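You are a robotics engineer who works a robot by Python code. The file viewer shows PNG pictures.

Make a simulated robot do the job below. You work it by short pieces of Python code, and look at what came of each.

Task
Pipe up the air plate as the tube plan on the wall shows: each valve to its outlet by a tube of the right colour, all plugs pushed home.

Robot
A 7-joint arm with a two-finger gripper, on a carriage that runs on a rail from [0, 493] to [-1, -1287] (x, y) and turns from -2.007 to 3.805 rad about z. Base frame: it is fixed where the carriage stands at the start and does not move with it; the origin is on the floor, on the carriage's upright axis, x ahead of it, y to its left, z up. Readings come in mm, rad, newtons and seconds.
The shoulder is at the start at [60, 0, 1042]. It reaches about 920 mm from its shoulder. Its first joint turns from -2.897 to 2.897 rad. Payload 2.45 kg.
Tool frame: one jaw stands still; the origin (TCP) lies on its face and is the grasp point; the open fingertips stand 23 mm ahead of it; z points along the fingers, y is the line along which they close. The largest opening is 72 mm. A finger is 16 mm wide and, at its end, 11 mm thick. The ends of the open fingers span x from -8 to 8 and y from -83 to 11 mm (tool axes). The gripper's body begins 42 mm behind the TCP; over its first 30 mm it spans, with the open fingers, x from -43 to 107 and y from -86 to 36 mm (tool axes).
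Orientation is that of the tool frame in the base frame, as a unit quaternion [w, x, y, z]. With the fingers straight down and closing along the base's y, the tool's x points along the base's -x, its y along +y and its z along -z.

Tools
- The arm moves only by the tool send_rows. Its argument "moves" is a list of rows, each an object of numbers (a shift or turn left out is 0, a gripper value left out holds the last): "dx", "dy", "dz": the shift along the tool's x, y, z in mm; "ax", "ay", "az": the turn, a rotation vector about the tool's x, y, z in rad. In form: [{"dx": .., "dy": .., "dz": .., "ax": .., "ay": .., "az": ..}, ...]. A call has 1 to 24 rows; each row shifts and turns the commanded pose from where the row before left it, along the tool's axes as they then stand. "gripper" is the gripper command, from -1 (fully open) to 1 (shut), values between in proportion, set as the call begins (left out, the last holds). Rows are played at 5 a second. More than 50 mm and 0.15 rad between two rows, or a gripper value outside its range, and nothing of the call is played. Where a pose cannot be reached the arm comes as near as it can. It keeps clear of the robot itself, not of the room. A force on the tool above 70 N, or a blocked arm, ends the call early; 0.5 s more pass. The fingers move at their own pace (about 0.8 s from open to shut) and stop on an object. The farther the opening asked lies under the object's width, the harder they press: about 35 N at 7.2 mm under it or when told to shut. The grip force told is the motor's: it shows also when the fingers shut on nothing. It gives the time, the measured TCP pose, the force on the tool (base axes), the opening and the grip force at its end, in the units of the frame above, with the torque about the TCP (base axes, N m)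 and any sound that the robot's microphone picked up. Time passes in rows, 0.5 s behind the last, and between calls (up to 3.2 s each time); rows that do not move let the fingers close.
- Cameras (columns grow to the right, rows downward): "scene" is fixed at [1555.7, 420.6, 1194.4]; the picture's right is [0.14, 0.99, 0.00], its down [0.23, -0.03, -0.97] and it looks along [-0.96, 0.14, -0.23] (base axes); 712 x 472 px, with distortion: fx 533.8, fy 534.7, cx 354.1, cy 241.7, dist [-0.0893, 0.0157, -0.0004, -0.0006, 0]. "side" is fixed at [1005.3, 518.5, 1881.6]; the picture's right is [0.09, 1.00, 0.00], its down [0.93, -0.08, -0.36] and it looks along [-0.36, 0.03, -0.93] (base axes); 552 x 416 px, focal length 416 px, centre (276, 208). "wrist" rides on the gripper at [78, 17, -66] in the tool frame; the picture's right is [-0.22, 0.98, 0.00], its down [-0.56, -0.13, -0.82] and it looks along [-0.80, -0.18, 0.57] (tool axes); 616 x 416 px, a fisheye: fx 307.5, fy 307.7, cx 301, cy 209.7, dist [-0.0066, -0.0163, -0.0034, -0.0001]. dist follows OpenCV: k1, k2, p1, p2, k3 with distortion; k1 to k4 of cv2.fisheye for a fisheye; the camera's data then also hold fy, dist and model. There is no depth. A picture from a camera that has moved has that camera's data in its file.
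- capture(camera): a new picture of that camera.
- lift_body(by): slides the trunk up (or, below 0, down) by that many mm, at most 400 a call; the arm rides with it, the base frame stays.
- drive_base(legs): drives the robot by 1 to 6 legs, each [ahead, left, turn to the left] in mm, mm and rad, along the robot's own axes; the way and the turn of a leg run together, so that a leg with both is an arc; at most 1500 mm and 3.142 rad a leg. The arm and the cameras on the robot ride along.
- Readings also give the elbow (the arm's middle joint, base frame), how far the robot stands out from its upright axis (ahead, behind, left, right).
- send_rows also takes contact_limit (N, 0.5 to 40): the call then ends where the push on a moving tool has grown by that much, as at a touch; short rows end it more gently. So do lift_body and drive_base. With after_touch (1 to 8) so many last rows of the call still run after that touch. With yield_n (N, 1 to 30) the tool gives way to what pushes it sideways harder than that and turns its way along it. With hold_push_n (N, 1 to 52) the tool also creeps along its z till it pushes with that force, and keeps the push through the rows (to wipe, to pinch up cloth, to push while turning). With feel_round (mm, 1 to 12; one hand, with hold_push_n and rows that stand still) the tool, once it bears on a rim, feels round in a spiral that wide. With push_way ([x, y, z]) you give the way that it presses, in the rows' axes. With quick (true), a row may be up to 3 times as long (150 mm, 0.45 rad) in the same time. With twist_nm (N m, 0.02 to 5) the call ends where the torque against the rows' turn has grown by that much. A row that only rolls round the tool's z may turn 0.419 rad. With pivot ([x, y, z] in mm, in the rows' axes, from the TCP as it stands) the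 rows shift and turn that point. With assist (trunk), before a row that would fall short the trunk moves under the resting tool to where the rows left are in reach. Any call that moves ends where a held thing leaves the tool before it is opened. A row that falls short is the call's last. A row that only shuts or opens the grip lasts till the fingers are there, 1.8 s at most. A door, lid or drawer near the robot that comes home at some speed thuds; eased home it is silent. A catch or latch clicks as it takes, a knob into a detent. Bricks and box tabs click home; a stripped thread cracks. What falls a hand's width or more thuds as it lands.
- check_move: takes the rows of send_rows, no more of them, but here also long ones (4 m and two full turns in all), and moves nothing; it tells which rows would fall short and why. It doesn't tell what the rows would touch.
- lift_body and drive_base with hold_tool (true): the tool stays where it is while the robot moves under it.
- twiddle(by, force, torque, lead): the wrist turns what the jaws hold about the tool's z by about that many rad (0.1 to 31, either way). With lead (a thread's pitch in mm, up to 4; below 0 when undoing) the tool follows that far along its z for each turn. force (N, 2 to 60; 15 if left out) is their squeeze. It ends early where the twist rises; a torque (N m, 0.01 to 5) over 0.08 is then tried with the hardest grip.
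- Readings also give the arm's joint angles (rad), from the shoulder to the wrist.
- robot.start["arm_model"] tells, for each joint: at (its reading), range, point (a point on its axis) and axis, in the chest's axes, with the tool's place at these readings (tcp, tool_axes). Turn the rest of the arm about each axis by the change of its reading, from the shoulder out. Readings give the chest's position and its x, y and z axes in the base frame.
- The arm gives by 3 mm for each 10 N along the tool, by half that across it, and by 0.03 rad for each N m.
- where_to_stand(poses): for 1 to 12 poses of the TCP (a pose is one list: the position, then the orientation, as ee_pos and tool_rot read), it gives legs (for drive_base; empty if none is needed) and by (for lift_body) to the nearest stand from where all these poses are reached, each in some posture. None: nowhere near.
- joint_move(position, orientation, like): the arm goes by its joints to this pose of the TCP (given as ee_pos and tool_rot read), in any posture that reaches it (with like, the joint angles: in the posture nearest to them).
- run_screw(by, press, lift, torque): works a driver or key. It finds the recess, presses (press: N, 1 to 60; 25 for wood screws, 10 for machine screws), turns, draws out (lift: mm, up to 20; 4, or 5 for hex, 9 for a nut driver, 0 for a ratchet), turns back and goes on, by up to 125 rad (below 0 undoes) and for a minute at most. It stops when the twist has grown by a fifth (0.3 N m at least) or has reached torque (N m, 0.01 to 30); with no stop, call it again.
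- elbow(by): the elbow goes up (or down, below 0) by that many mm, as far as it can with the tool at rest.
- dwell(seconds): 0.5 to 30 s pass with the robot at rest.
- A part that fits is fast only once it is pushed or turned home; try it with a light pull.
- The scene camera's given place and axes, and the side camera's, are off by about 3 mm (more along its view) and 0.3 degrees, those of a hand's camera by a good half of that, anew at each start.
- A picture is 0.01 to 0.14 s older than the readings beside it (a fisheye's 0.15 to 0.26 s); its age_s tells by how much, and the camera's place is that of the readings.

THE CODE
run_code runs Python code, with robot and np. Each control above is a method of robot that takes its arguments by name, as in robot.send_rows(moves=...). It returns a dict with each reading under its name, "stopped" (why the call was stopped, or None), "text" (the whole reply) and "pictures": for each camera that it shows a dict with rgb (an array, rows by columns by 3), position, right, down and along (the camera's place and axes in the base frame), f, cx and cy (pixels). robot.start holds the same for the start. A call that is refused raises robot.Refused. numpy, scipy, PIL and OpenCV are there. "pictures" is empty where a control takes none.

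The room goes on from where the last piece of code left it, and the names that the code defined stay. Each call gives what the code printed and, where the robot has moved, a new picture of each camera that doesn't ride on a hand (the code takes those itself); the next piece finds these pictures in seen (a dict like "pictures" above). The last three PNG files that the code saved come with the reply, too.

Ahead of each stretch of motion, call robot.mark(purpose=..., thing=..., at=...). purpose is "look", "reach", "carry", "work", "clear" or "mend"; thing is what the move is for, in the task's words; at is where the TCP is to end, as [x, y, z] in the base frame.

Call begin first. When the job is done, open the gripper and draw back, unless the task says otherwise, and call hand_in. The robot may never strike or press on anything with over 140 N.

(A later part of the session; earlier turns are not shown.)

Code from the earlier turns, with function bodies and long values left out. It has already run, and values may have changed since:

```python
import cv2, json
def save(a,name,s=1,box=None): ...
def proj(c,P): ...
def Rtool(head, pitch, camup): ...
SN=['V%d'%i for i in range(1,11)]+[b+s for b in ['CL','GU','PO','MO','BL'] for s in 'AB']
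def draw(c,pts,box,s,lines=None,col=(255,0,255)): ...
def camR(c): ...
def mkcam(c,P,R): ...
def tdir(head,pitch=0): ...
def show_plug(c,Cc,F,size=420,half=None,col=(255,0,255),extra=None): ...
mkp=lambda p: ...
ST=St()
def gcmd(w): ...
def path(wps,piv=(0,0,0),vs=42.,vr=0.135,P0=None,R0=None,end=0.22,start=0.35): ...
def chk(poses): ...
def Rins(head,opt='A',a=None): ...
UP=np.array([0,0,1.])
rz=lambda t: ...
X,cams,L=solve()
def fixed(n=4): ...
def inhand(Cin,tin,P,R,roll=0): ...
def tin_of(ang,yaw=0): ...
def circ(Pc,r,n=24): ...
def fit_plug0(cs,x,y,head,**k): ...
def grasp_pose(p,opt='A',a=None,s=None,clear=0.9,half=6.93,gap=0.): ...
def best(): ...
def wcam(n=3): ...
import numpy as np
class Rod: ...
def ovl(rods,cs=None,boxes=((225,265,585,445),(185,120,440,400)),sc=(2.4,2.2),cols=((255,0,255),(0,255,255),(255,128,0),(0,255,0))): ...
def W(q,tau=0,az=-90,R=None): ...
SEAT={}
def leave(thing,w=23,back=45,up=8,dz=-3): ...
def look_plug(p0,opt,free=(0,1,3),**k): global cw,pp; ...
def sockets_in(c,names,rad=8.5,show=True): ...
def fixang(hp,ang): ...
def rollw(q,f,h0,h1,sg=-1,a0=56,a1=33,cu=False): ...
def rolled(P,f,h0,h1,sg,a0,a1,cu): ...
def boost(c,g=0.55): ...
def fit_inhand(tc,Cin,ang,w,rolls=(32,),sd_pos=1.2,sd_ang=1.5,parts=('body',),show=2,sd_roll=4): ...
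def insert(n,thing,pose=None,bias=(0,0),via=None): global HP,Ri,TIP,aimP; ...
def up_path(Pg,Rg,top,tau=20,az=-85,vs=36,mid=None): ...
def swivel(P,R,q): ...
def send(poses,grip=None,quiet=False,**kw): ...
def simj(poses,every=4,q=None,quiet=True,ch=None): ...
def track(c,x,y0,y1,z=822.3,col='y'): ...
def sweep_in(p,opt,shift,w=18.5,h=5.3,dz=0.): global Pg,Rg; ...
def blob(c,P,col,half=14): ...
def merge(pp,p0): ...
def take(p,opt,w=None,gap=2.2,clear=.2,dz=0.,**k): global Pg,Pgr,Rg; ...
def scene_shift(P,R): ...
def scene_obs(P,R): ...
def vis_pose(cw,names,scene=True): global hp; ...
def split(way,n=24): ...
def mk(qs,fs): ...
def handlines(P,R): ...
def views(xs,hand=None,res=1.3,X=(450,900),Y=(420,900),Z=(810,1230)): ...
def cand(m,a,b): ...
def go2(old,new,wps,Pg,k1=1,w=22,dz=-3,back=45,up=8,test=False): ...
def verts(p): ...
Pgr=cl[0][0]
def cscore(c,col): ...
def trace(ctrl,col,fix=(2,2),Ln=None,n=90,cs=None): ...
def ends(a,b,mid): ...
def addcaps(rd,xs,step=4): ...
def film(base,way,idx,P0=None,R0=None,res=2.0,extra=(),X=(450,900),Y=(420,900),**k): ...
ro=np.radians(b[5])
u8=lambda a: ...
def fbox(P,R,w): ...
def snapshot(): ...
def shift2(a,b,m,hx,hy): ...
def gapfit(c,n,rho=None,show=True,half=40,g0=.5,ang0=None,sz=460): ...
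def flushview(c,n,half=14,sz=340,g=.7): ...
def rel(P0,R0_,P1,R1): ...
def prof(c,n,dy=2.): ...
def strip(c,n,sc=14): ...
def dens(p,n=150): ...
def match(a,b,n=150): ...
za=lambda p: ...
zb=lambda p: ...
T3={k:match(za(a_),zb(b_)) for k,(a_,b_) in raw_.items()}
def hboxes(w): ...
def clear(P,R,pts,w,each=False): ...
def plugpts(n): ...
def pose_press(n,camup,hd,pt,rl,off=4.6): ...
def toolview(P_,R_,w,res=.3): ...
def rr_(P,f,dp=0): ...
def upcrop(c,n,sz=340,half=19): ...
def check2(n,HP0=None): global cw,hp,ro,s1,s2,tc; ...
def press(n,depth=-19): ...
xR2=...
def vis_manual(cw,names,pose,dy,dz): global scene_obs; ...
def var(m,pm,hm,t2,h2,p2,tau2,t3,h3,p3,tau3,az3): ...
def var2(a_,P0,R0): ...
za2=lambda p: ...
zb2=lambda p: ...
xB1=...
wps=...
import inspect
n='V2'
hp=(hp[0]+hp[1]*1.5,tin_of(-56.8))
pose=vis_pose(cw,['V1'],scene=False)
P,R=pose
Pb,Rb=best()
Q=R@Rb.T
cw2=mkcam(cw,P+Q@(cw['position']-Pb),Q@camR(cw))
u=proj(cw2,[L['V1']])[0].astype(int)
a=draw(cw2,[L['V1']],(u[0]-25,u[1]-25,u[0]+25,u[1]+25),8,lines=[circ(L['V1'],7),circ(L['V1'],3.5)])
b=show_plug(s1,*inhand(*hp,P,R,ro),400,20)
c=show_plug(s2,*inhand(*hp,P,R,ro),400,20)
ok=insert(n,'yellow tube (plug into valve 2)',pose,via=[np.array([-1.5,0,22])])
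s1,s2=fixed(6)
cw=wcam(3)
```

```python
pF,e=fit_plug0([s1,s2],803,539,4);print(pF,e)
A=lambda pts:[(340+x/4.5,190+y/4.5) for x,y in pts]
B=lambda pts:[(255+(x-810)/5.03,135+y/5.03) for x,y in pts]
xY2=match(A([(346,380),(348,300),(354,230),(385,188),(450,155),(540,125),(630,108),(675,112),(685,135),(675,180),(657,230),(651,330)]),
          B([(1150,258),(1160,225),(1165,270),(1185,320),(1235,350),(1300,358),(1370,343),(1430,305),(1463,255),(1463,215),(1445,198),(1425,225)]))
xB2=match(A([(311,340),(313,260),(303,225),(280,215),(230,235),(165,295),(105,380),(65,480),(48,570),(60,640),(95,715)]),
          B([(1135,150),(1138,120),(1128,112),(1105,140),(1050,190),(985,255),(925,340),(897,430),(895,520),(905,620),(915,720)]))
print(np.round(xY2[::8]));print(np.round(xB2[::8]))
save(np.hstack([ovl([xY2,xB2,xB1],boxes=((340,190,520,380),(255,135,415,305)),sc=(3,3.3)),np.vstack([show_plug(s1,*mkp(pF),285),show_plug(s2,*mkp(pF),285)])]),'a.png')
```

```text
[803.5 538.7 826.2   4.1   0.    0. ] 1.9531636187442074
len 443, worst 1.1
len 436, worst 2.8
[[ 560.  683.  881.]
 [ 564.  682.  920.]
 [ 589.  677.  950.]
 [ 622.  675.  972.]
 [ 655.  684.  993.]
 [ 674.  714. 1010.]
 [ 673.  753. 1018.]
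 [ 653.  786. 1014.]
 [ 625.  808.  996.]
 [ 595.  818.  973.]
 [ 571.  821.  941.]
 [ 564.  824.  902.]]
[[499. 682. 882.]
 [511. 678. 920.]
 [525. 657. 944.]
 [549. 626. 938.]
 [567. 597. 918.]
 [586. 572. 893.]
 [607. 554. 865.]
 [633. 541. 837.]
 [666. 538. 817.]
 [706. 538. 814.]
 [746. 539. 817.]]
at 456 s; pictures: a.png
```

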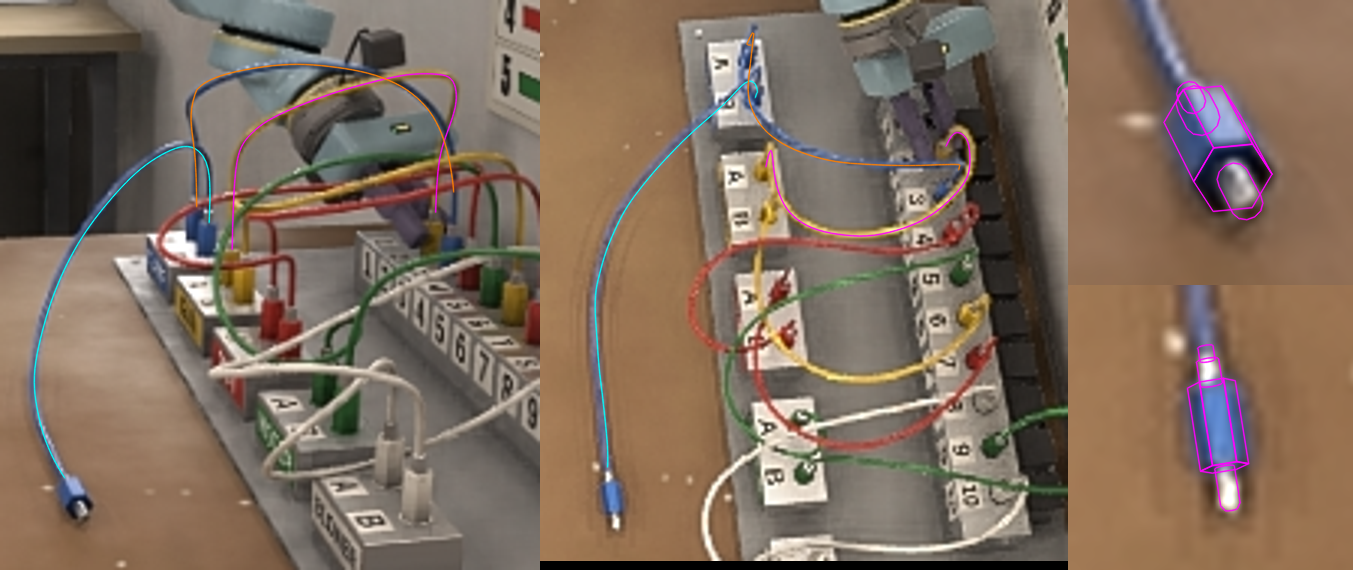

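```python
allt=np.vstack([xB1,xY2,xR2]+list(T3.values()))
Pg,Rg=grasp_pose(pF,'B',gap=2.2,clear=.5)
hg=pF[3]
rr=lambda P,f:rolled(P,f,hg,24,-1,56,33.3,False)
wps=[rr((490,770,1070),.86),rr((580,640,1105),.55),rr((745,555,1010),.12),(Pg+UP*42,Rg)]
dzr=ST.nil[2]-ST.P[2];print(dzr,Pg)
rl,Pb=leave('yellow tube',22,50,8,dzr)
a=path([(Pb,ST.R)]+wps[:1],P0=rl[-1][0],R0=ST.R,vs=46,vr=.148,end=.35)
b=path(wps[1:],P0=a[-1][0],R0=a[-1][1],vs=46,vr=.149,start=.4,end=.2)
for P,R in (a+b)[::2]+[b[-1]]: print(np.round(P),np.round(clear(P,R,allt,22)),np.round(clear(P,R,xB2,22)))
go2('yellow tube','blue tube (loose plug)',wps,Pg,dz=dzr,back=50,test=True)
```

```text
-2.6000000000000227 [790.7 547.  844.2]
[535. 804. 905.] 13.0 69.0
[499. 783. 967.] 61.0 81.0
[ 491.  772. 1039.] 92.0 127.0
[ 490.  770. 1070.] 116.0 147.0
[ 502.  747. 1081.] 109.0 141.0
[ 524.  709. 1094.] 92.0 136.0
[ 548.  673. 1102.] 80.0 138.0
[ 578.  642. 1105.] 77.0 145.0
[ 610.  617. 1101.] 84.0 154.0
[ 642.  597. 1089.] 99.0 162.0
[ 673.  581. 1072.] 108.0 162.0
[ 705.  568. 1048.] 94.0 146.0
[ 738.  557. 1018.] 76.0 117.0
[770. 550. 954.] 50.0 80.0
[788. 547. 895.] 25.0 49.0
[791. 547. 886.] 25.0 42.0
7 23 every row is in reach
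elbow ymax 497 zmin 1108, mast 230, reach 515..673, step 0.12, qmin [-0.5  0.7  0.7  1.  -2.5  1.1 -1.2] qmax [ 0.1  1.4  1.2  1.8 -1.9  1.2  0.8]
at 456 s; pictures: scene, side
```

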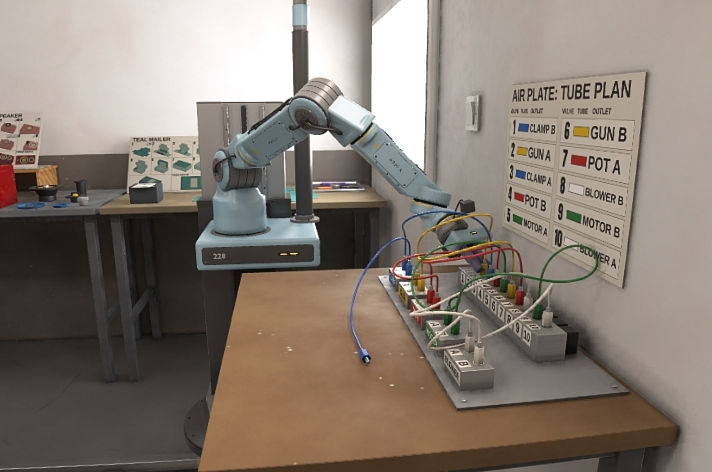

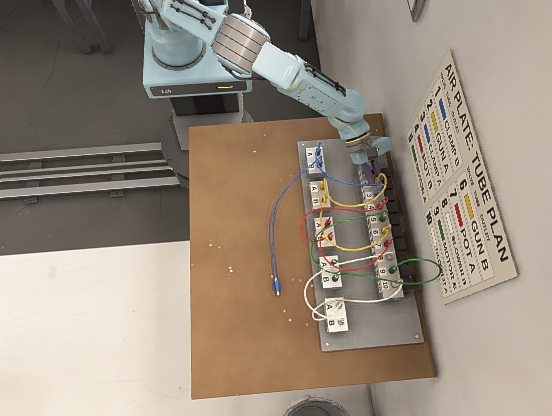

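```python
for k,v in dict(T3,R2=xR2,B2=xB2[:-14]).items():
    print(k,[np.round(clear(Pg+UP*h,Rg,v,22)) for h in (42,20,0)],clear(Pg,Rg,v,22,True).round())
```

```text
T8 [np.float64(60.0), np.float64(55.0), np.float64(51.0)] [ 51.  57. 131.  71.  73. 101. 111.]
R1 [np.float64(65.0), np.float64(67.0), np.float64(69.0)] [ 81.  92. 111.  69. 120. 146. 103.]
Y1 [np.float64(75.0), np.float64(74.0), np.float64(73.0)] [ 94. 109. 113.  73. 132. 159. 105.]
G2 [np.float64(25.0), np.float64(23.0), np.float64(25.0)] [27. 45. 84. 25. 65. 93. 57.]
T9 [np.float64(108.0), np.float64(105.0), np.float64(105.0)] [105. 121. 160. 114. 131. 162. 150.]
T10 [np.float64(92.0), np.float64(93.0), np.float64(99.0)] [104. 103. 180. 127.  99. 122. 167.]
R2 [np.float64(36.0), np.float64(44.0), np.float64(38.0)] [ 55.  80.  62.  38.  94. 120.  59.]
B2 [np.float64(57.0), np.float64(39.0), np.float64(20.0)] [ 68. 104.  20.  70.  76.  78.  49.]
at 456 s; pictures: none, as the robot has not moved
```

```python
r=go2('yellow tube','blue tube (loose plug)',wps,Pg,dz=dzr,back=50)
s1,s2=fixed(6);Pg,Rg=look_plug(pF,'B',free=(0,1,3,5),grow=4)
q,dz=merge(pp,pF);print(q,dz)
```

```text
7 23 every row is in reach
elbow ymax 497 zmin 1108, mast 230, reach 515..673, step 0.12, qmin [-0.5  0.7  0.7  1.  -2.5  1.1 -1.2] qmax [ 0.1  1.4  1.2  1.8 -1.9  1.2  0.8]
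t 463.1 P [791.8 546.1 885.3] err [ 1.1 -0.9 -0.9] [ 2.  1. -1.] F [0.3, 0.3, 0.6] T [0.01, 0.02, 0.01] w 22.1 0.1 | 
[0.042, 1.372, 1.122, 1.031, -1.983, 1.103, 0.754] [460.3, 317.4, 1104.4]
plug [799.5 540.2 826.2   3.7   0.   -1.8] 0.49 off [ 1.7 -1.  -1. ]
[802.2 540.4 826.2   3.7   0.   -1.8] -1.3
at 463 s; pictures: scene, side, a.png
```

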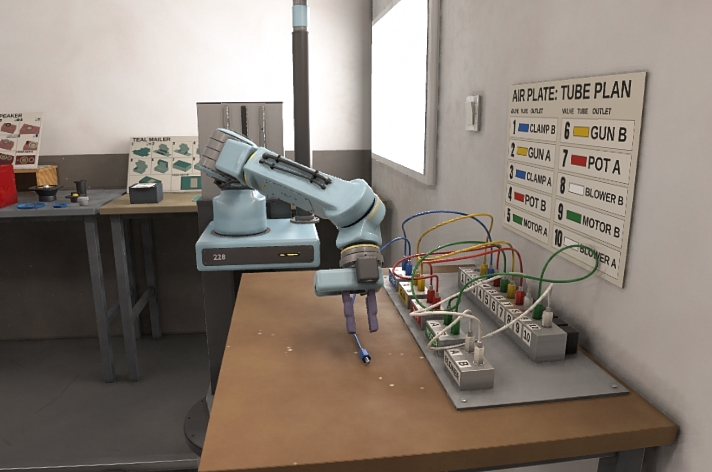

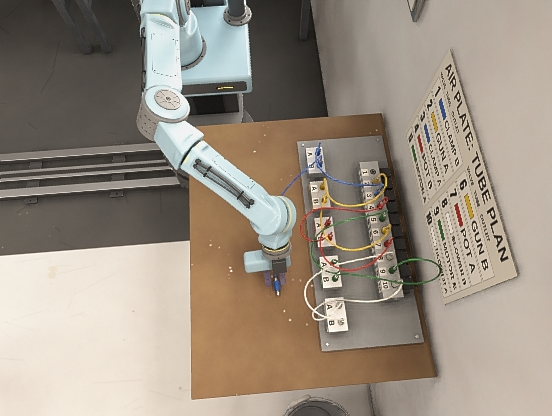

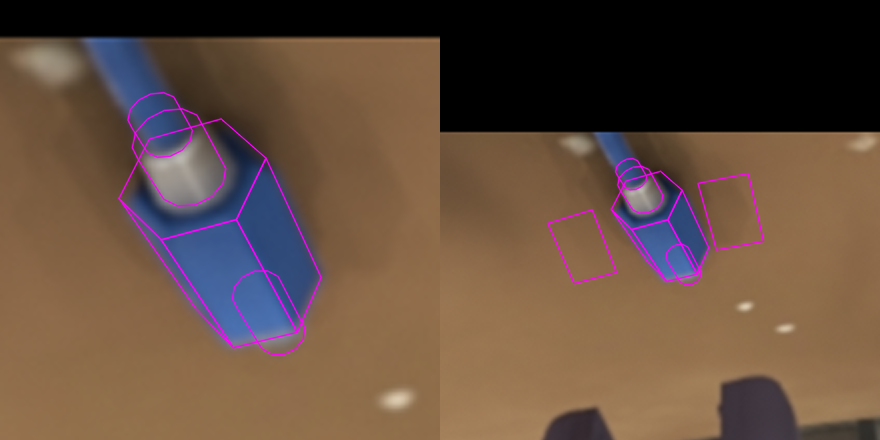

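```python
q[:3]-=tdir(q[3])*1.6
ok=take(q,'B',dz=-0.6);print(ok,Pgr,ST.r['gripper_width'])
s1,s2=fixed(6)
n='V1'
HP=(np.array([-0.3,-6.3,21.7]),tin_of(-56.7));TIP=HP[0]+24*HP[1];Ri=Rins(24,'B',56.7);h0=q[3];h1=24;hov=W(L[n]+[-7,-3,48])
Rg=ST.R
w1=path([(Pgr+UP*30,Rg),rollw((770,535,935),.2,h0,h1,a1=33.3),rollw((695,575,1040),.52,h0,h1,a1=33.3),rollw((600,665,1088),.8,h0,h1,a1=33.3)],vs=44,vr=.148,end=.35)
w2=path([rollw((526,790,1062),1,h0,h1,a1=33.3),hov],P0=w1[-1][0],R0=w1[-1][1],vs=40,vr=.14,end=.15,start=.4)
print(len(w1),len(w2),chk(w1+w2));o=simj(w1+w2)
for P,R in (w1+w2)[::2]+[w2[-1]]:
    pc=P+R@HP[0];rear=pc-R@HP[1]*20;tip=pc+R@HP[1]*24
    print(np.round(pc),'clr',np.round(clear(P,R,xB1,14)),np.round(clear(P,R,allt,14)),'tip',np.round(np.linalg.norm(allt-tip,axis=1).min()),'span',np.round(np.linalg.norm(rear-(L['CLB']+UP*40))))
```

```text
t 464.3 P [788.7 547.3 843.5] err [ 1.9 -2.1 -0.6] [ 0. -2.  3.] F [0.4, -0.6, 2.3] T [-0.04, -0.02, 0.04] w 22.1 0.1 | 
t 465.2 P [788.  545.6 843.1] err [ 1.1 -1.8 -1.6] [ 2.  3. -3.] F [1.2, -0.5, 1.0] T [0.02, 0.04, 0.01] w 13.7 35.6 | mean force: [-0.09, 0.18, 0.87]
True [786.9 547.4 844.7] 13.7
22 11 every row is in reach
elbow ymax 490 zmin 1091, mast 228, reach 520..671, step 0.11, qmin [-0.5  0.7  0.7  1.1 -2.4  0.9 -1.5] qmax [ 0.2  1.4  1.1  1.8 -2.   1.1  0.8]
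[800. 542. 842.] clr 120.0 23.0 tip 87.0 span 329.0
[793. 539. 894.] clr 127.0 32.0 tip 69.0 span 322.0
[782. 536. 916.] clr 130.0 47.0 tip 73.0 span 317.0
[767. 535. 941.] clr 131.0 55.0 tip 64.0 span 312.0
[750. 541. 971.] clr 126.0 62.0 tip 65.0 span 305.0
[732. 551. 999.] clr 118.0 73.0 tip 73.0 span 299.0
[ 711.  565. 1025.] clr 104.0 87.0 tip 82.0 span 291.0
[ 686.  581. 1047.] clr 96.0 96.0 tip 94.0 span 280.0
[ 659.  605. 1065.] clr 93.0 93.0 tip 84.0 span 267.0
[ 630.  633. 1078.] clr 76.0 76.0 tip 62.0 span 253.0
[ 605.  659. 1087.] clr 69.0 69.0 tip 55.0 span 243.0
[ 594.  674. 1088.] clr 67.0 67.0 tip 56.0 span 237.0
[ 570.  711. 1085.] clr 74.0 74.0 tip 71.0 span 226.0
[ 542.  756. 1077.] clr 96.0 96.0 tip 94.0 span 220.0
[ 522.  805. 1033.] clr 97.0 92.0 tip 79.0 span 202.0
[520. 818. 966.] clr 73.0 51.0 tip 49.0 span 166.0
[520. 821. 942.] clr 66.0 42.0 tip 45.0 span 156.0
[520. 821. 942.] clr 66.0 42.0 tip 45.0 span 156.0
at 465 s; pictures: scene, side
```

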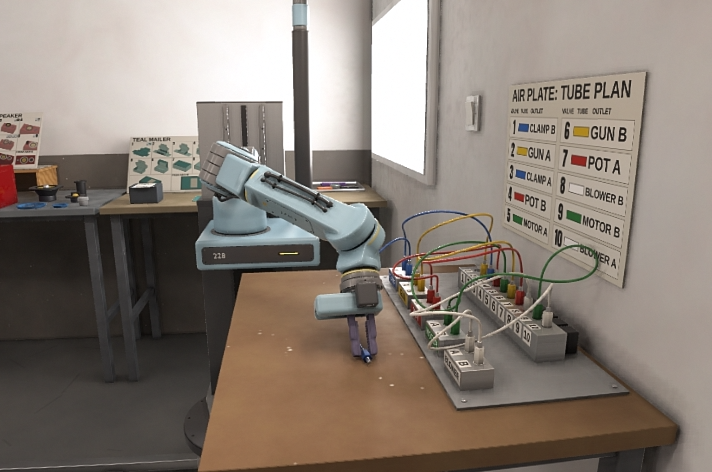

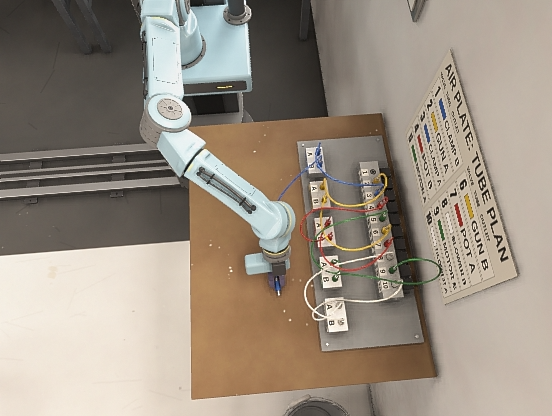

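```python
robot.mark(purpose='carry',thing='blue tube (plug for valve 1)',at=[float(v) for v in hov[0]])
r=send(w1)
if not r['stopped'] and np.linalg.norm(r['wrist_force'])<4:
    r=send(w2)
    check2(n,(np.array([-2.,-6.4,22.5]),HP[1]))
```

```text
t 470.1 P [ 586.4  652.  1097.7] err [ 2.7 -1.5 -0.9] [ 4. -0.  1.] F [-0.2, 0.4, 1.0] T [-0.01, -0.02, -0.01] w 13.7 34.6 | 
t 472.7 P [508.9 806.8 952.7] err [ 3.  -0.9 -1.8] [ 3.  4. -2.] F [0.1, 0.1, -0.5] T [-0.02, 0.0, 0.01] w 13.7 35.2 | 
[[-416.7   -2.2   -6.4   22.6  -57.2   32.1   -0.     0.2]
 [-416.7   -2.2   -6.4   22.6  -57.2   32.    -0.     0.2]]
off [ 2.  -0.5 -1.3] tip-socket [-6.1 -3.4 44.9] axis [-0.7 -0. ] shoulder below fingers 6.8
at 473 s; pictures: scene, side, a.png
```

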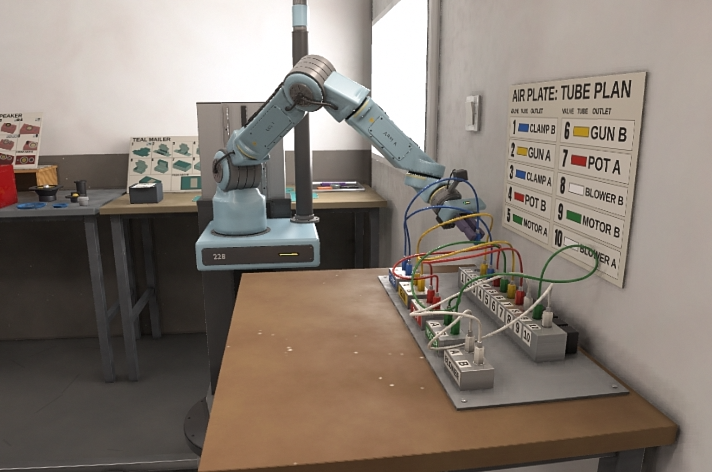

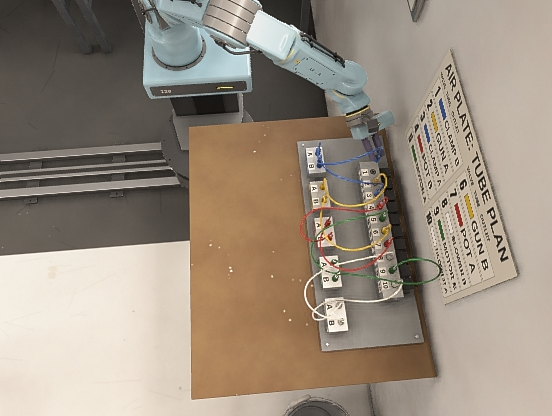

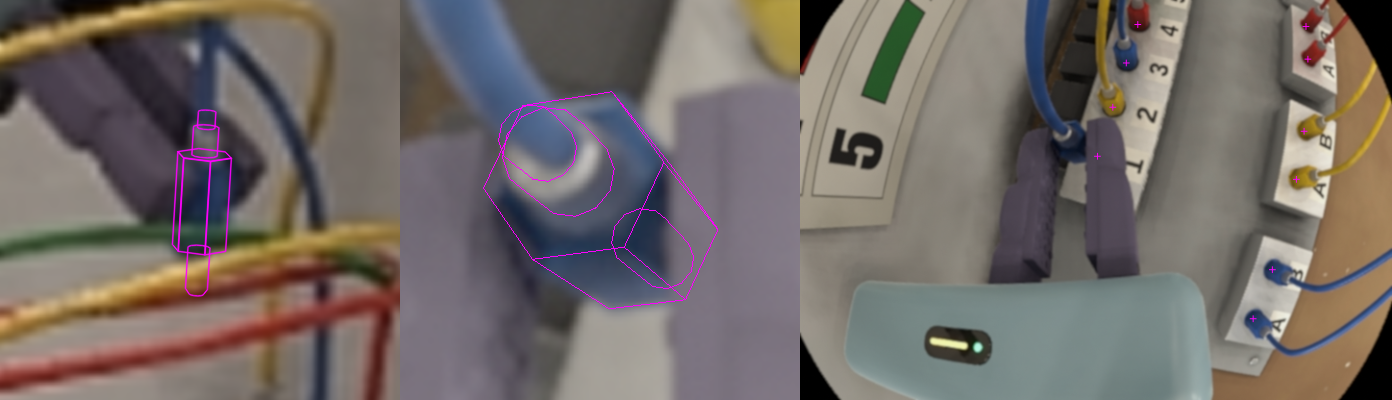

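```python
hp=(hp[0]+hp[1]*1.5,tin_of(-56.8))
pose=best();P,R=pose
b=show_plug(boost(s1,.7),*inhand(*hp,P,R,ro),400,20)
u=proj(s1,[P+R@hp[0]])[0].round().astype(int)
b0=draw(s1,None,(u[0]-20,u[1]-20,u[0]+20,u[1]+20),10)
c=show_plug(s2,*inhand(*hp,P,R,ro),400,20,extra=[circ(L[n],7)])
save(np.hstack([u8(b),b0,c]),'a.png')
print('tip-socket',P+R@(hp[0]+24*hp[1])-L[n])
```

```text
tip-socket [-6.  -3.3 43.4]
at 473 s; pictures: a.png
```

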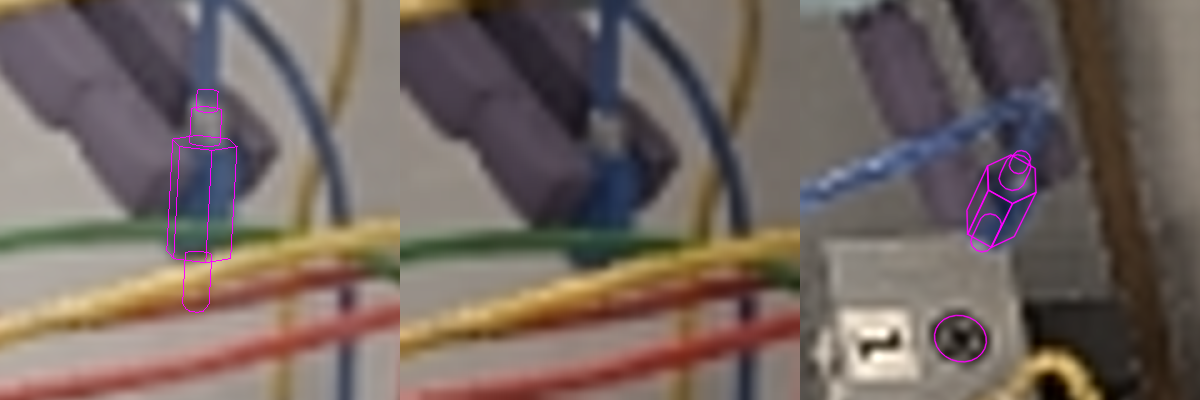

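```python
hp=(hp[0]+hp[1]*.7,hp[1])
ok=insert(n,'blue tube (plug into valve 1)',pose,via=[np.array([-1.5,0,22])]);print(ok)
s1,s2=fixed(6);cw=wcam(3)
save(np.hstack([draw(s1,None,(420,190,560,310),4),cv2.resize(cw['rgb'],(711,480))]),'a.png')
```

```text
t 475.5 P [515.4 809.2 907.3] err [ 3.8 -1.9  0.1] [-1. -0. -3.] F [-0.2, 0.1, 2.3] T [0.02, -0.03, 0.01] w 13.0 34.8 | 
t 476.7 P [514.5 810.6 897.5] err [ 2.9 -0.5  4.7] [ 6. -9.  0.] F [2.0, -0.8, 13.4] T [0.11, -0.2, 0.03] w 13.0 35.0 | heard: snap
t 477.6 P [514.9 810.9 897.8] err [ 3.3 -0.2 -2.9] [-3.  3. -1.] F [-0.7, 0.8, -5.7] T [-0.05, 0.08, -0.01] w 13.6 35.0 | 
seated at -14.3, under pull -14.0
t 478.3 P [514.5 810.6 897.5] err [ 2.9 -0.5  5.5] [ 6. -8. -4.] F [-1.6, -2.0, 11.5] T [0.07, -0.14, -0.02] w 13.3 35.0 | 
pressed again
True
at 478 s; pictures: scene, side, a.png
```

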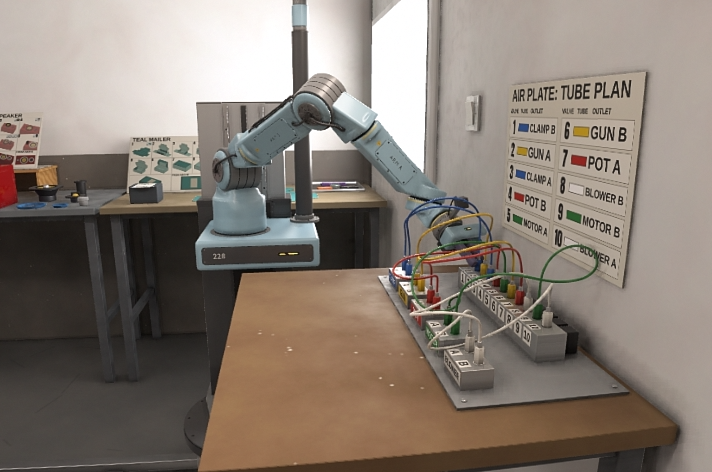

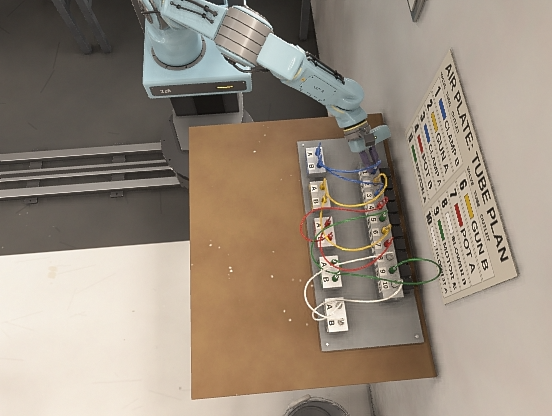

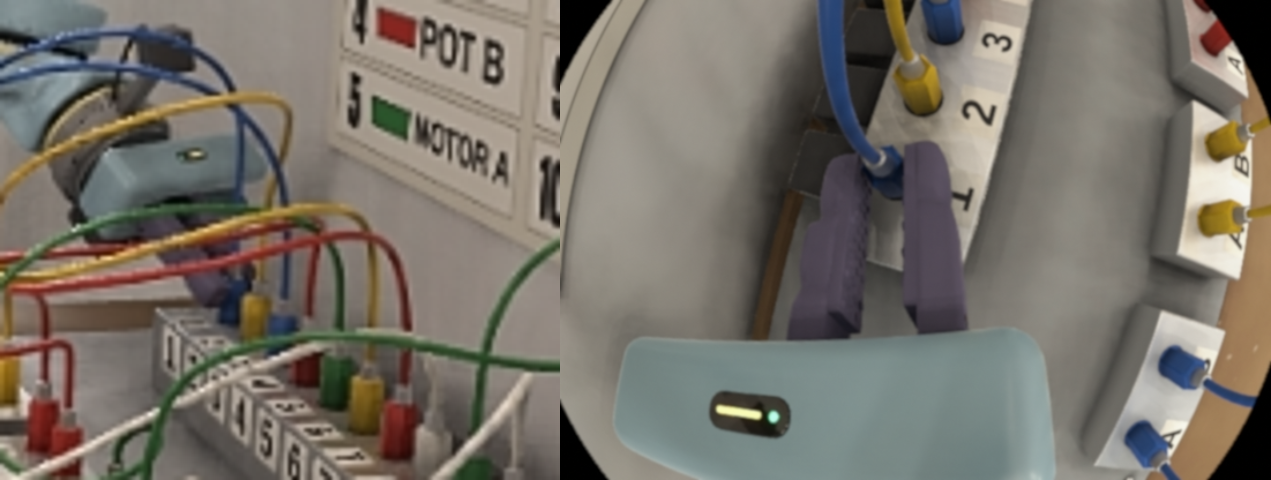

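```python
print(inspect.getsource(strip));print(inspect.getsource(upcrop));print(SN);print({k:np.round(v[:2],1) for k,v in SEAT.items()})
s1,s2=fixed(10)
save(draw(s1,None,(380,190,620,400),6),'a.png')
save(draw(s2,None,(280,130,460,350),5.5),'b.png')
save(draw(s1,None,(495,65,655,295),4.5),'c.png')
```

```text
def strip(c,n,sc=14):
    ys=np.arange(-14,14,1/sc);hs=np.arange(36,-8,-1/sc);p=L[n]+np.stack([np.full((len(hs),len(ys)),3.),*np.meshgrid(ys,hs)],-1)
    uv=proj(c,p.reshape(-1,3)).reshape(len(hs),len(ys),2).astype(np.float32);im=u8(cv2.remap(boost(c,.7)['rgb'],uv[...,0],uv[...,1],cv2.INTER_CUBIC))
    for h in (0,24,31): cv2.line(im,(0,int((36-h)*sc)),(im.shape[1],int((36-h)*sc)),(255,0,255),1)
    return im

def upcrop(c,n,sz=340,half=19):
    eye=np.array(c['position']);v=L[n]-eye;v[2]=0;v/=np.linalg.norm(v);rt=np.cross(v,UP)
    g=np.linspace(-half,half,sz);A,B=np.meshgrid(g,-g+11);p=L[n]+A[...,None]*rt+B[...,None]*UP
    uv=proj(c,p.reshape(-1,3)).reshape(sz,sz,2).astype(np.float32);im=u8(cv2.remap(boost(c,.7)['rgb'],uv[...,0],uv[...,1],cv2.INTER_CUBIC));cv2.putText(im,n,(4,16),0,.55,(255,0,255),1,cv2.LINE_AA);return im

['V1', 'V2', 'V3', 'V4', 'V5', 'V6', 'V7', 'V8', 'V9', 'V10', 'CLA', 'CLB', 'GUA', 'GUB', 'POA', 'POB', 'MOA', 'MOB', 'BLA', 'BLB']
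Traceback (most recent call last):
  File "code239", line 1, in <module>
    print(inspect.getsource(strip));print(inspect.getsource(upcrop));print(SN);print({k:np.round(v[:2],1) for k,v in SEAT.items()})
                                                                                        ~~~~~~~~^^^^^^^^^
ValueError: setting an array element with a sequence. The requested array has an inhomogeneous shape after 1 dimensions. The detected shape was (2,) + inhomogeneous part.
at 478 s; pictures: none, as the robot has not moved
```

```python
s1,s2=fixed(10)
save(draw(s1,None,(380,190,620,400),6),'a.png')
save(draw(s2,None,(280,130,460,350),5.5),'b.png')
save(draw(s1,None,(495,65,655,295),4.5),'c.png')
```

```text
at 478 s; pictures: a.png, b.png, c.png
```

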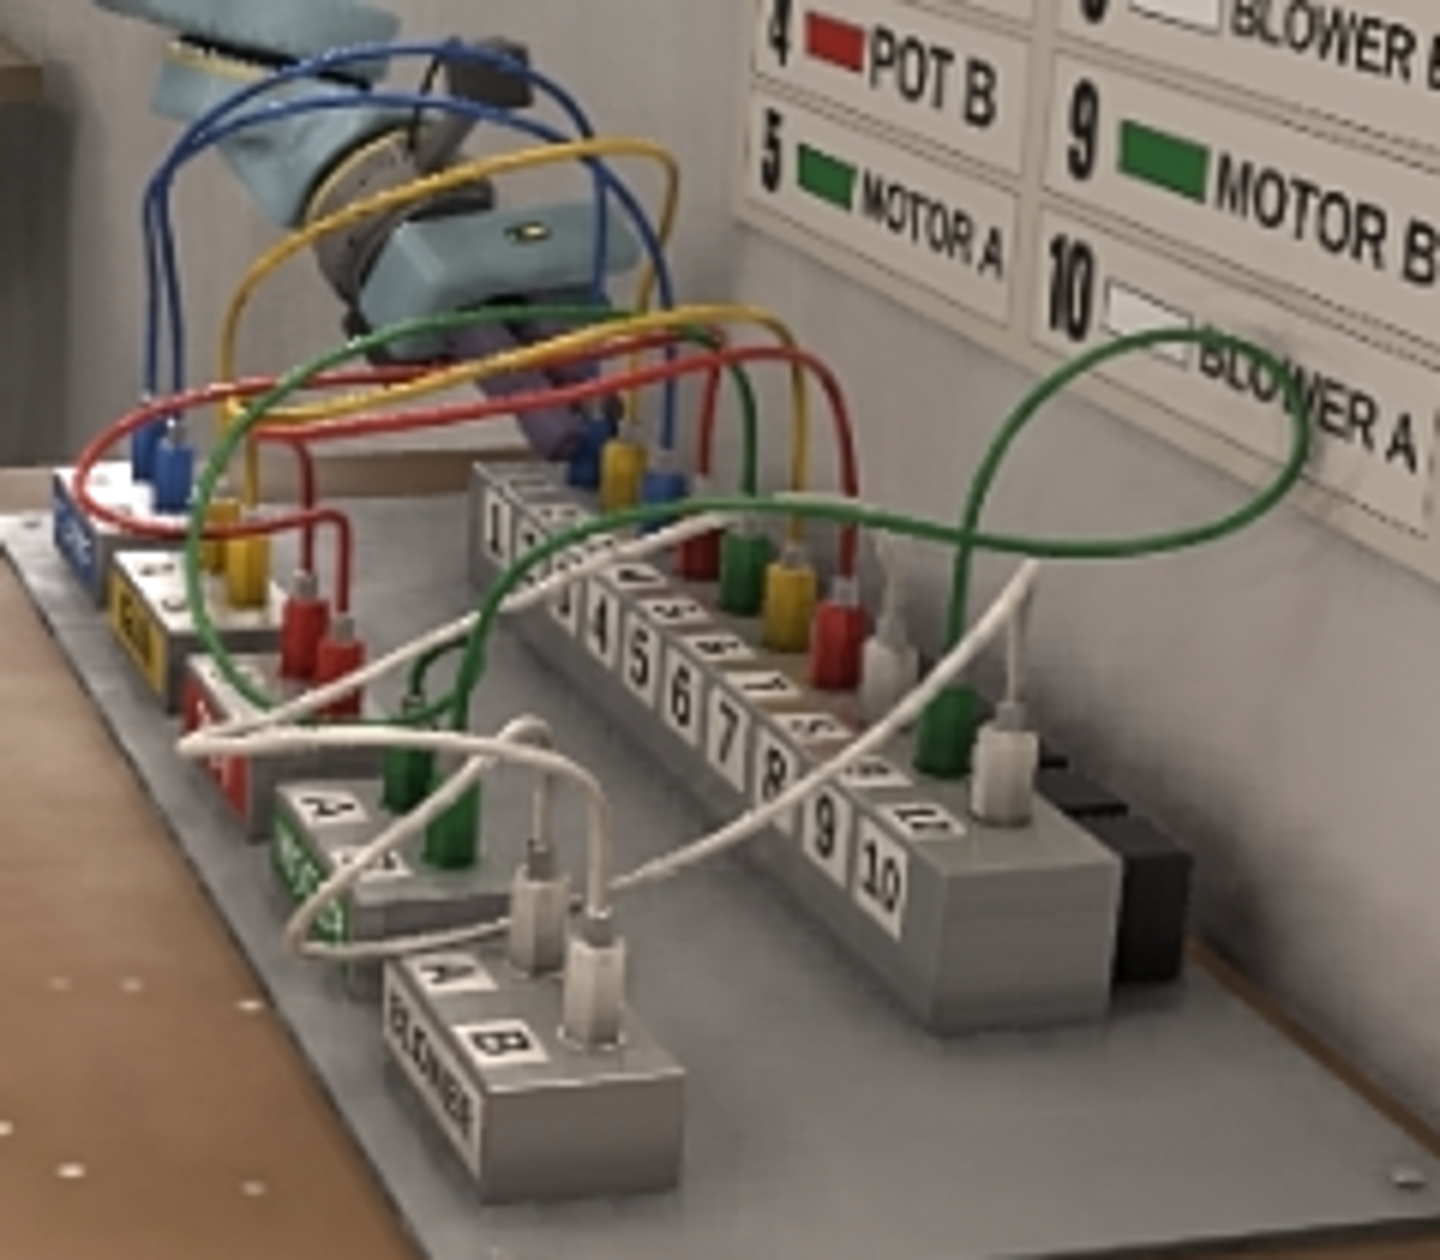

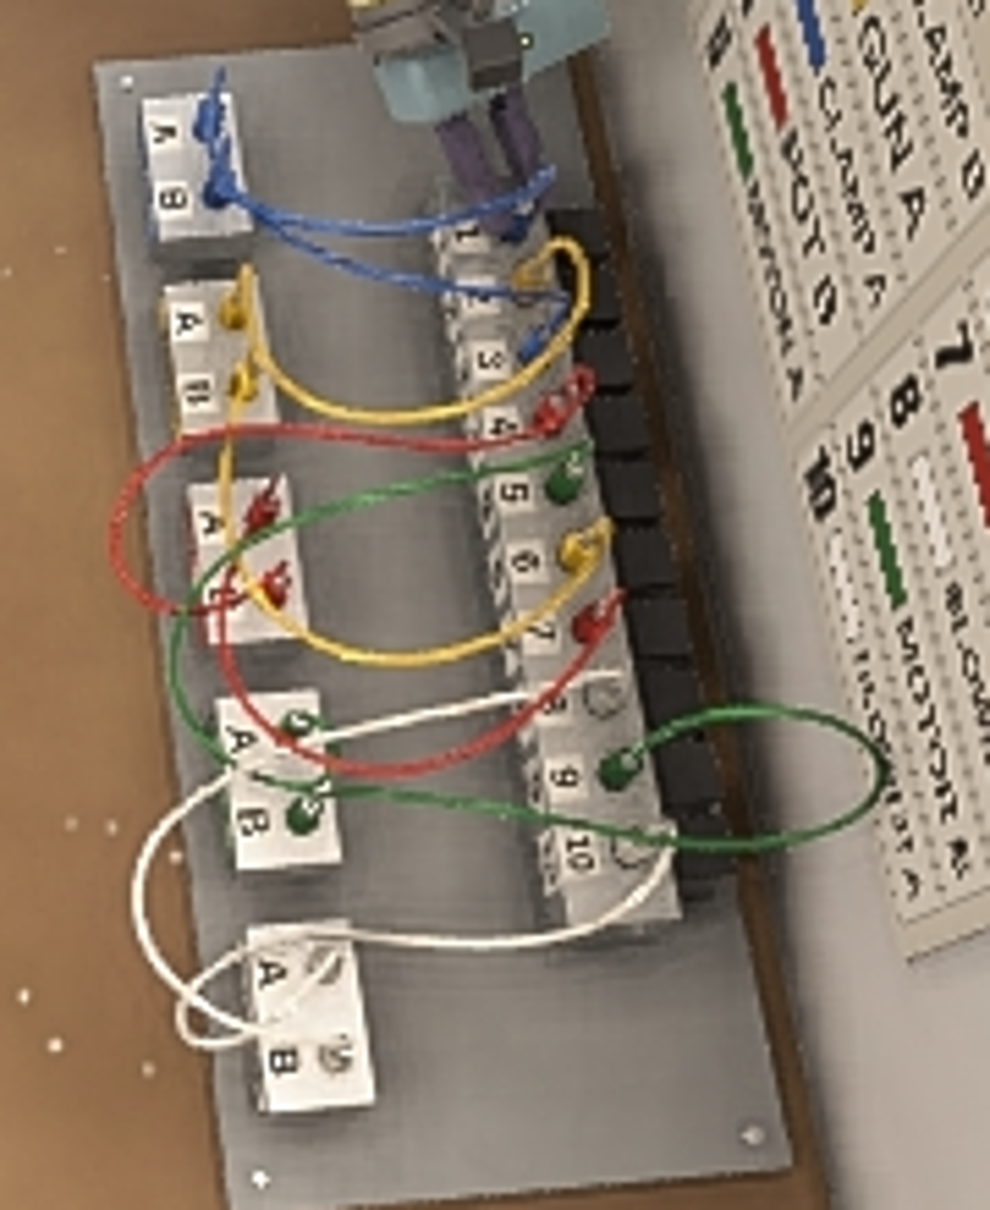

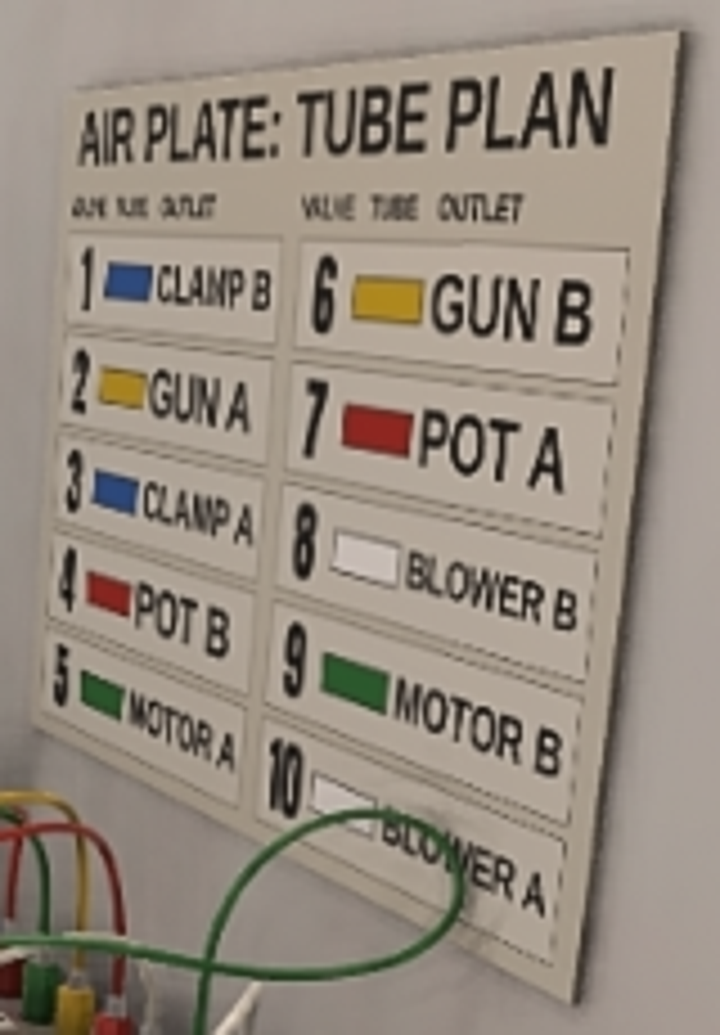

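```python
def lab(n):
    im=strip(s1,n,6).copy();cv2.putText(im,n,(3,14),0,.5,(0,255,255),1,cv2.LINE_AA);return im
save(np.vstack([np.hstack([lab(k) for k in SN[:10]]),np.hstack([lab(k) for k in SN[10:]])]),'a.png')
cw=wcam(4)
save(np.hstack([upcrop(cw,k,300) for k in ('V2','V3','CLA','CLB','GUA')]),'b.png')
print(SEAT)
```

```text
{'BLA': ('feel', [-2.7, 0.6, -4.2]), 'BLB': (), 'V10': (np.float64(-10.855849424019539), np.float64(-10.555849424019584), [0.1, 1.9, 9.6], [4.6, 2.2, -3.8]), 'MOB': (np.float64(-13.893555723098302), np.float64(-12.593555723098348), [0.5, -1.5, 7.2], [1.0, -1.1, -7.5]), 'V9': (np.float64(-12.38463662897584), np.float64(-12.084636628975886), [3.7, -0.7, 10.2], [0.3, 0.4, -4.6]), 'V8': (np.float64(-10.213502750416183), np.float64(-9.813502750416092), [-2.7, 0.6, 13.8], [-2.5, 1.3, -4.1]), 'MOA': [1.3, 1.3, -3.8], 'POB': (np.float64(-11.595599879725341), np.float64(-11.295599879725273), [-0.5, 1.4, 12.2], [1.3, 3.0, -4.4]), 'POA': (np.float64(-13.40986303773309), np.float64(-13.109863037733135), [0.7, -0.8, 8.3], [-0.9, -0.3, -5.7]), 'V7': (np.float64(-13.029556687463923), np.float64(-12.729556687463855), [0.1, -1.4, 10.6], [1.0, 0.0, -4.0]), 'GUB': (np.float64(-14.004038675675133), np.float64(-13.004038675675133), [1.6, -0.5, 12.2], [2.4, 1.9, -7.2]), 'V6': (np.float64(-12.379042513404329), np.float64(-12.079042513404374), [-0.4, -0.5, 10.5], [-1.0, -0.9, -0.2]), 'V5': (np.float64(-12.320474421411859), np.float64(-11.120474421411814), [-2.2, 0.2, 13.7], [-2.0, 0.5, -2.3]), 'V4': (np.float64(893.1), np.float64(893.3), [-3.0, 0.2, -4.9]), 'GUA': (np.float64(-12.439238784517102), np.float64(-12.039238784517124), [-1.3, -0.8, 19.5], [-2.0, -0.5, -3.4]), 'CLB': (np.float64(-13.350816110850701), np.float64(-12.950816110850724), [-1.8, -3.5, 17.5], [-0.5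, -2.5, -4.8]), 'CLA': (np.float64(-13.89065672830111), np.float64(-13.590656728301155), [-0.5, -3.1, 18.1], [-0.3, -2.0, -2.8]), 'V3': (np.float64(-12.855289680804276), np.float64(-12.655289680804344), [-0.3, 0.2, 14.3], [0.0, 0.9, -4.9]), 'V2': (np.float64(-13.374092999766503), np.float64(-13.074092999766549), [0.8, -0.4, 11.5], [-0.7, -0.6, -4.4]), 'V1': (np.float64(-14.275331787062441), np.float64(-13.975331787062487), [2.0, -0.8, 13.4], [-0.7, 0.8, -5.7])}
at 478 s; pictures: a.png, b.png
```

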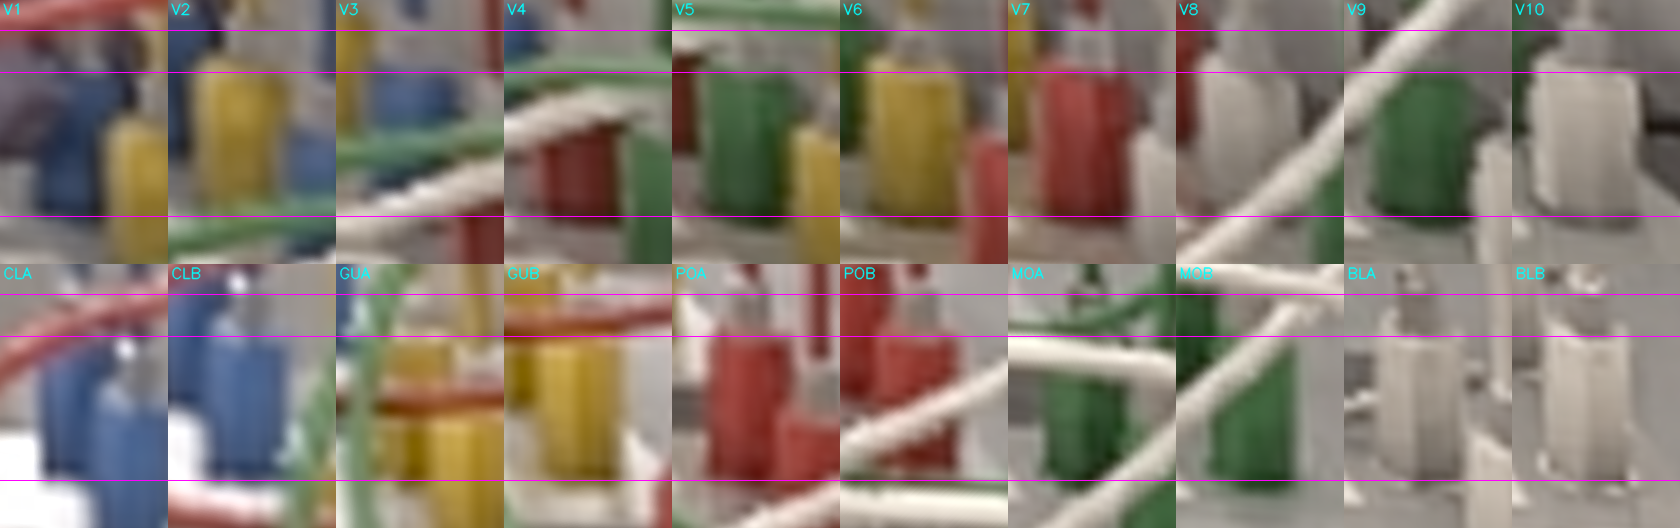

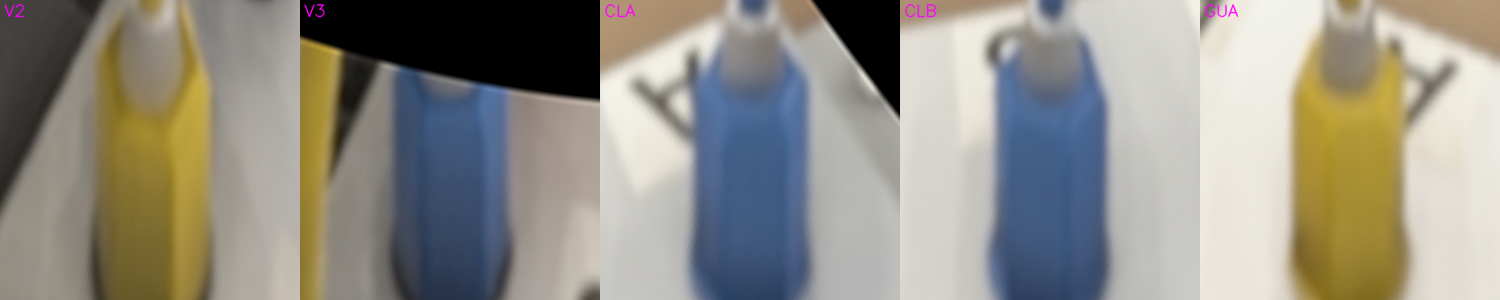

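```python
A=lambda pts:[(380+x/6,190+y/6) for x,y in pts]
B=lambda pts:[(280+x/5.5,130+y/5.5) for x,y in pts]
xB2=match(A([(177,440),(178,330),(170,230),(175,160),(230,105),(320,62),(420,47),(510,62),(570,110),(598,170),(598,290),(592,420)]),
          B([(217,190),(225,165),(228,170),(240,195),(280,215),(340,228),(410,228),(480,212),(535,185),(550,175),(535,195),(515,222)]))
print(np.round(xB2[::8]))
allt=np.vstack([xB1,xY2,xR2,xB2]+list(T3.values()))
dzr=ST.nil[2]-ST.P[2];print(dzr)
rl,Pb=leave('blue tube',22,50,8,dzr)
R0=ST.R;Rend=Rtool(15,45,False)@rz(-180)
a=path([(Pb,R0),(np.array([440.,770,1010]),R0)],P0=rl[-1][0],R0=R0,vs=42,vr=.14,end=.5)
b=path([(np.array([420.,690,1130]),Rend)],P0=a[-1][0],R0=R0,vs=42,vr=.14,start=.5,end=.2)
print(len(a),len(b),chk(rl+a+b));simj(a+b)
for (P,R),w in zip(a+b,[22]*len(a)+[72]*len(b)):
    tipy=max(v[:,1].max() for v in handlines(P,R))
    print(np.round(P),np.round(clear(P,R,allt,w)),round(tipy))
```

```text
len 428, worst 1.9
[[ 499.  683.  887.]
 [ 509.  679.  924.]
 [ 527.  672.  959.]
 [ 547.  669.  993.]
 [ 578.  678. 1016.]
 [ 598.  706. 1034.]
 [ 601.  745. 1036.]
 [ 586.  779. 1022.]
 [ 566.  803.  998.]
 [ 551.  814.  962.]
 [ 539.  820.  925.]]
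6.100000000000023
5 6 every row is in reach
elbow ymax 580 zmin 1216, mast 196, reach 618..671, step 0.12, qmin [-0.9  0.5 -0.   1.1 -2.8 -1.7 -2. ] qmax [-0.8  1.   0.   1.4 -2.5 -1.2 -1.7]
[501. 805. 906.] 15.0 874
[480. 795. 926.] 40.0 864
[458. 783. 960.] 70.0 852
[445. 775. 990.] 92.0 843
[ 440.  770. 1010.] 100.0 839
[ 437.  760. 1025.] 96.0 830
[ 433.  742. 1052.] 95.0 815
[ 428.  722. 1082.] 108.0 797
[ 424.  705. 1108.] 126.0 782
[ 421.  694. 1124.] 140.0 773
[ 420.  690. 1130.] 145.0 769
at 478 s; pictures: scene, side
```

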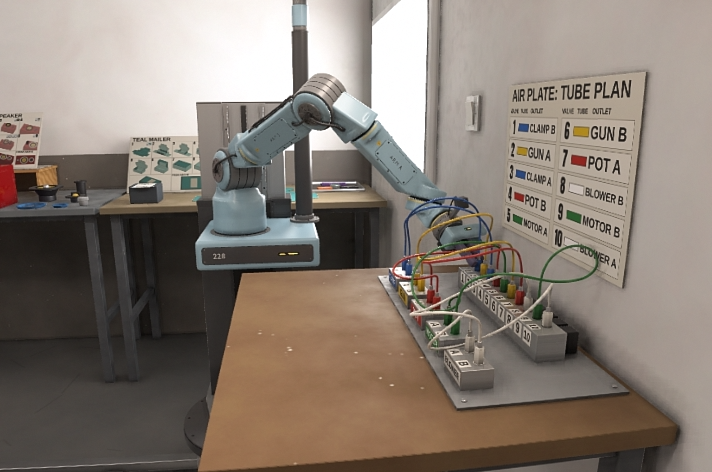

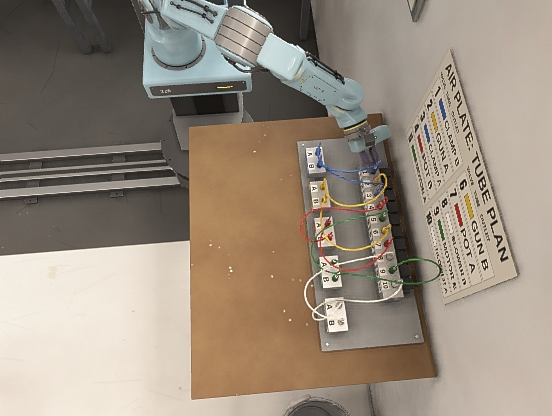

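```python
b=path([(np.array([420.,700,1120]),R0)],P0=a[-1][0],R0=R0,vs=42,vr=.14,start=.5,end=.2)
c=chk(rl+a+b);print(c);simj(a+b)
if 'every row' in c:
    robot.mark(purpose='clear',thing='blue tube',at=[float(v) for v in b[-1][0]])
    r=send(rl+a,grip=gcmd(22))
    if not r['stopped']: r=send(b,grip=-1.0)
s1,s2=fixed(10)
save(np.vstack([np.hstack([lab(k) for k in SN[:10]]),np.hstack([lab(k) for k in SN[10:]])]),'a.png')
save(np.hstack([draw(s1,None,(380,180,620,400),3.6),draw(s2,None,(280,130,460,350),3.6)]),'b.png')
cw=wcam(4);save(cv2.resize(cw['rgb'],None,fx=2,fy=2,interpolation=cv2.INTER_CUBIC),'c.png')
```

```text
every row is in reach
elbow ymax 580 zmin 1216, mast 196, reach 596..671, step 0.12, qmin [-0.9  0.5 -0.   1.1 -2.8 -1.4 -2. ] qmax [-0.8  1.  -0.   1.5 -2.7 -1.2 -1.9]
t 480.4 P [ 441.7  769.1 1010.8] err [ 1.7 -0.9  0.8] [-1.  4.  0.] F [-0.2, -0.6, 0.3] T [-0.01, 0.0, 0.01] w 22.5 0.0 | 
t 482.0 P [ 423.8  699.4 1120.7] err [ 3.8 -0.6  0.7] [-3.  4. -1.] F [0.4, 0.5, 0.3] T [-0.06, -0.01, 0.0] w 72.2 0.0 |
at 482 s; pictures: scene, side, a.png, b.png, c.png
```

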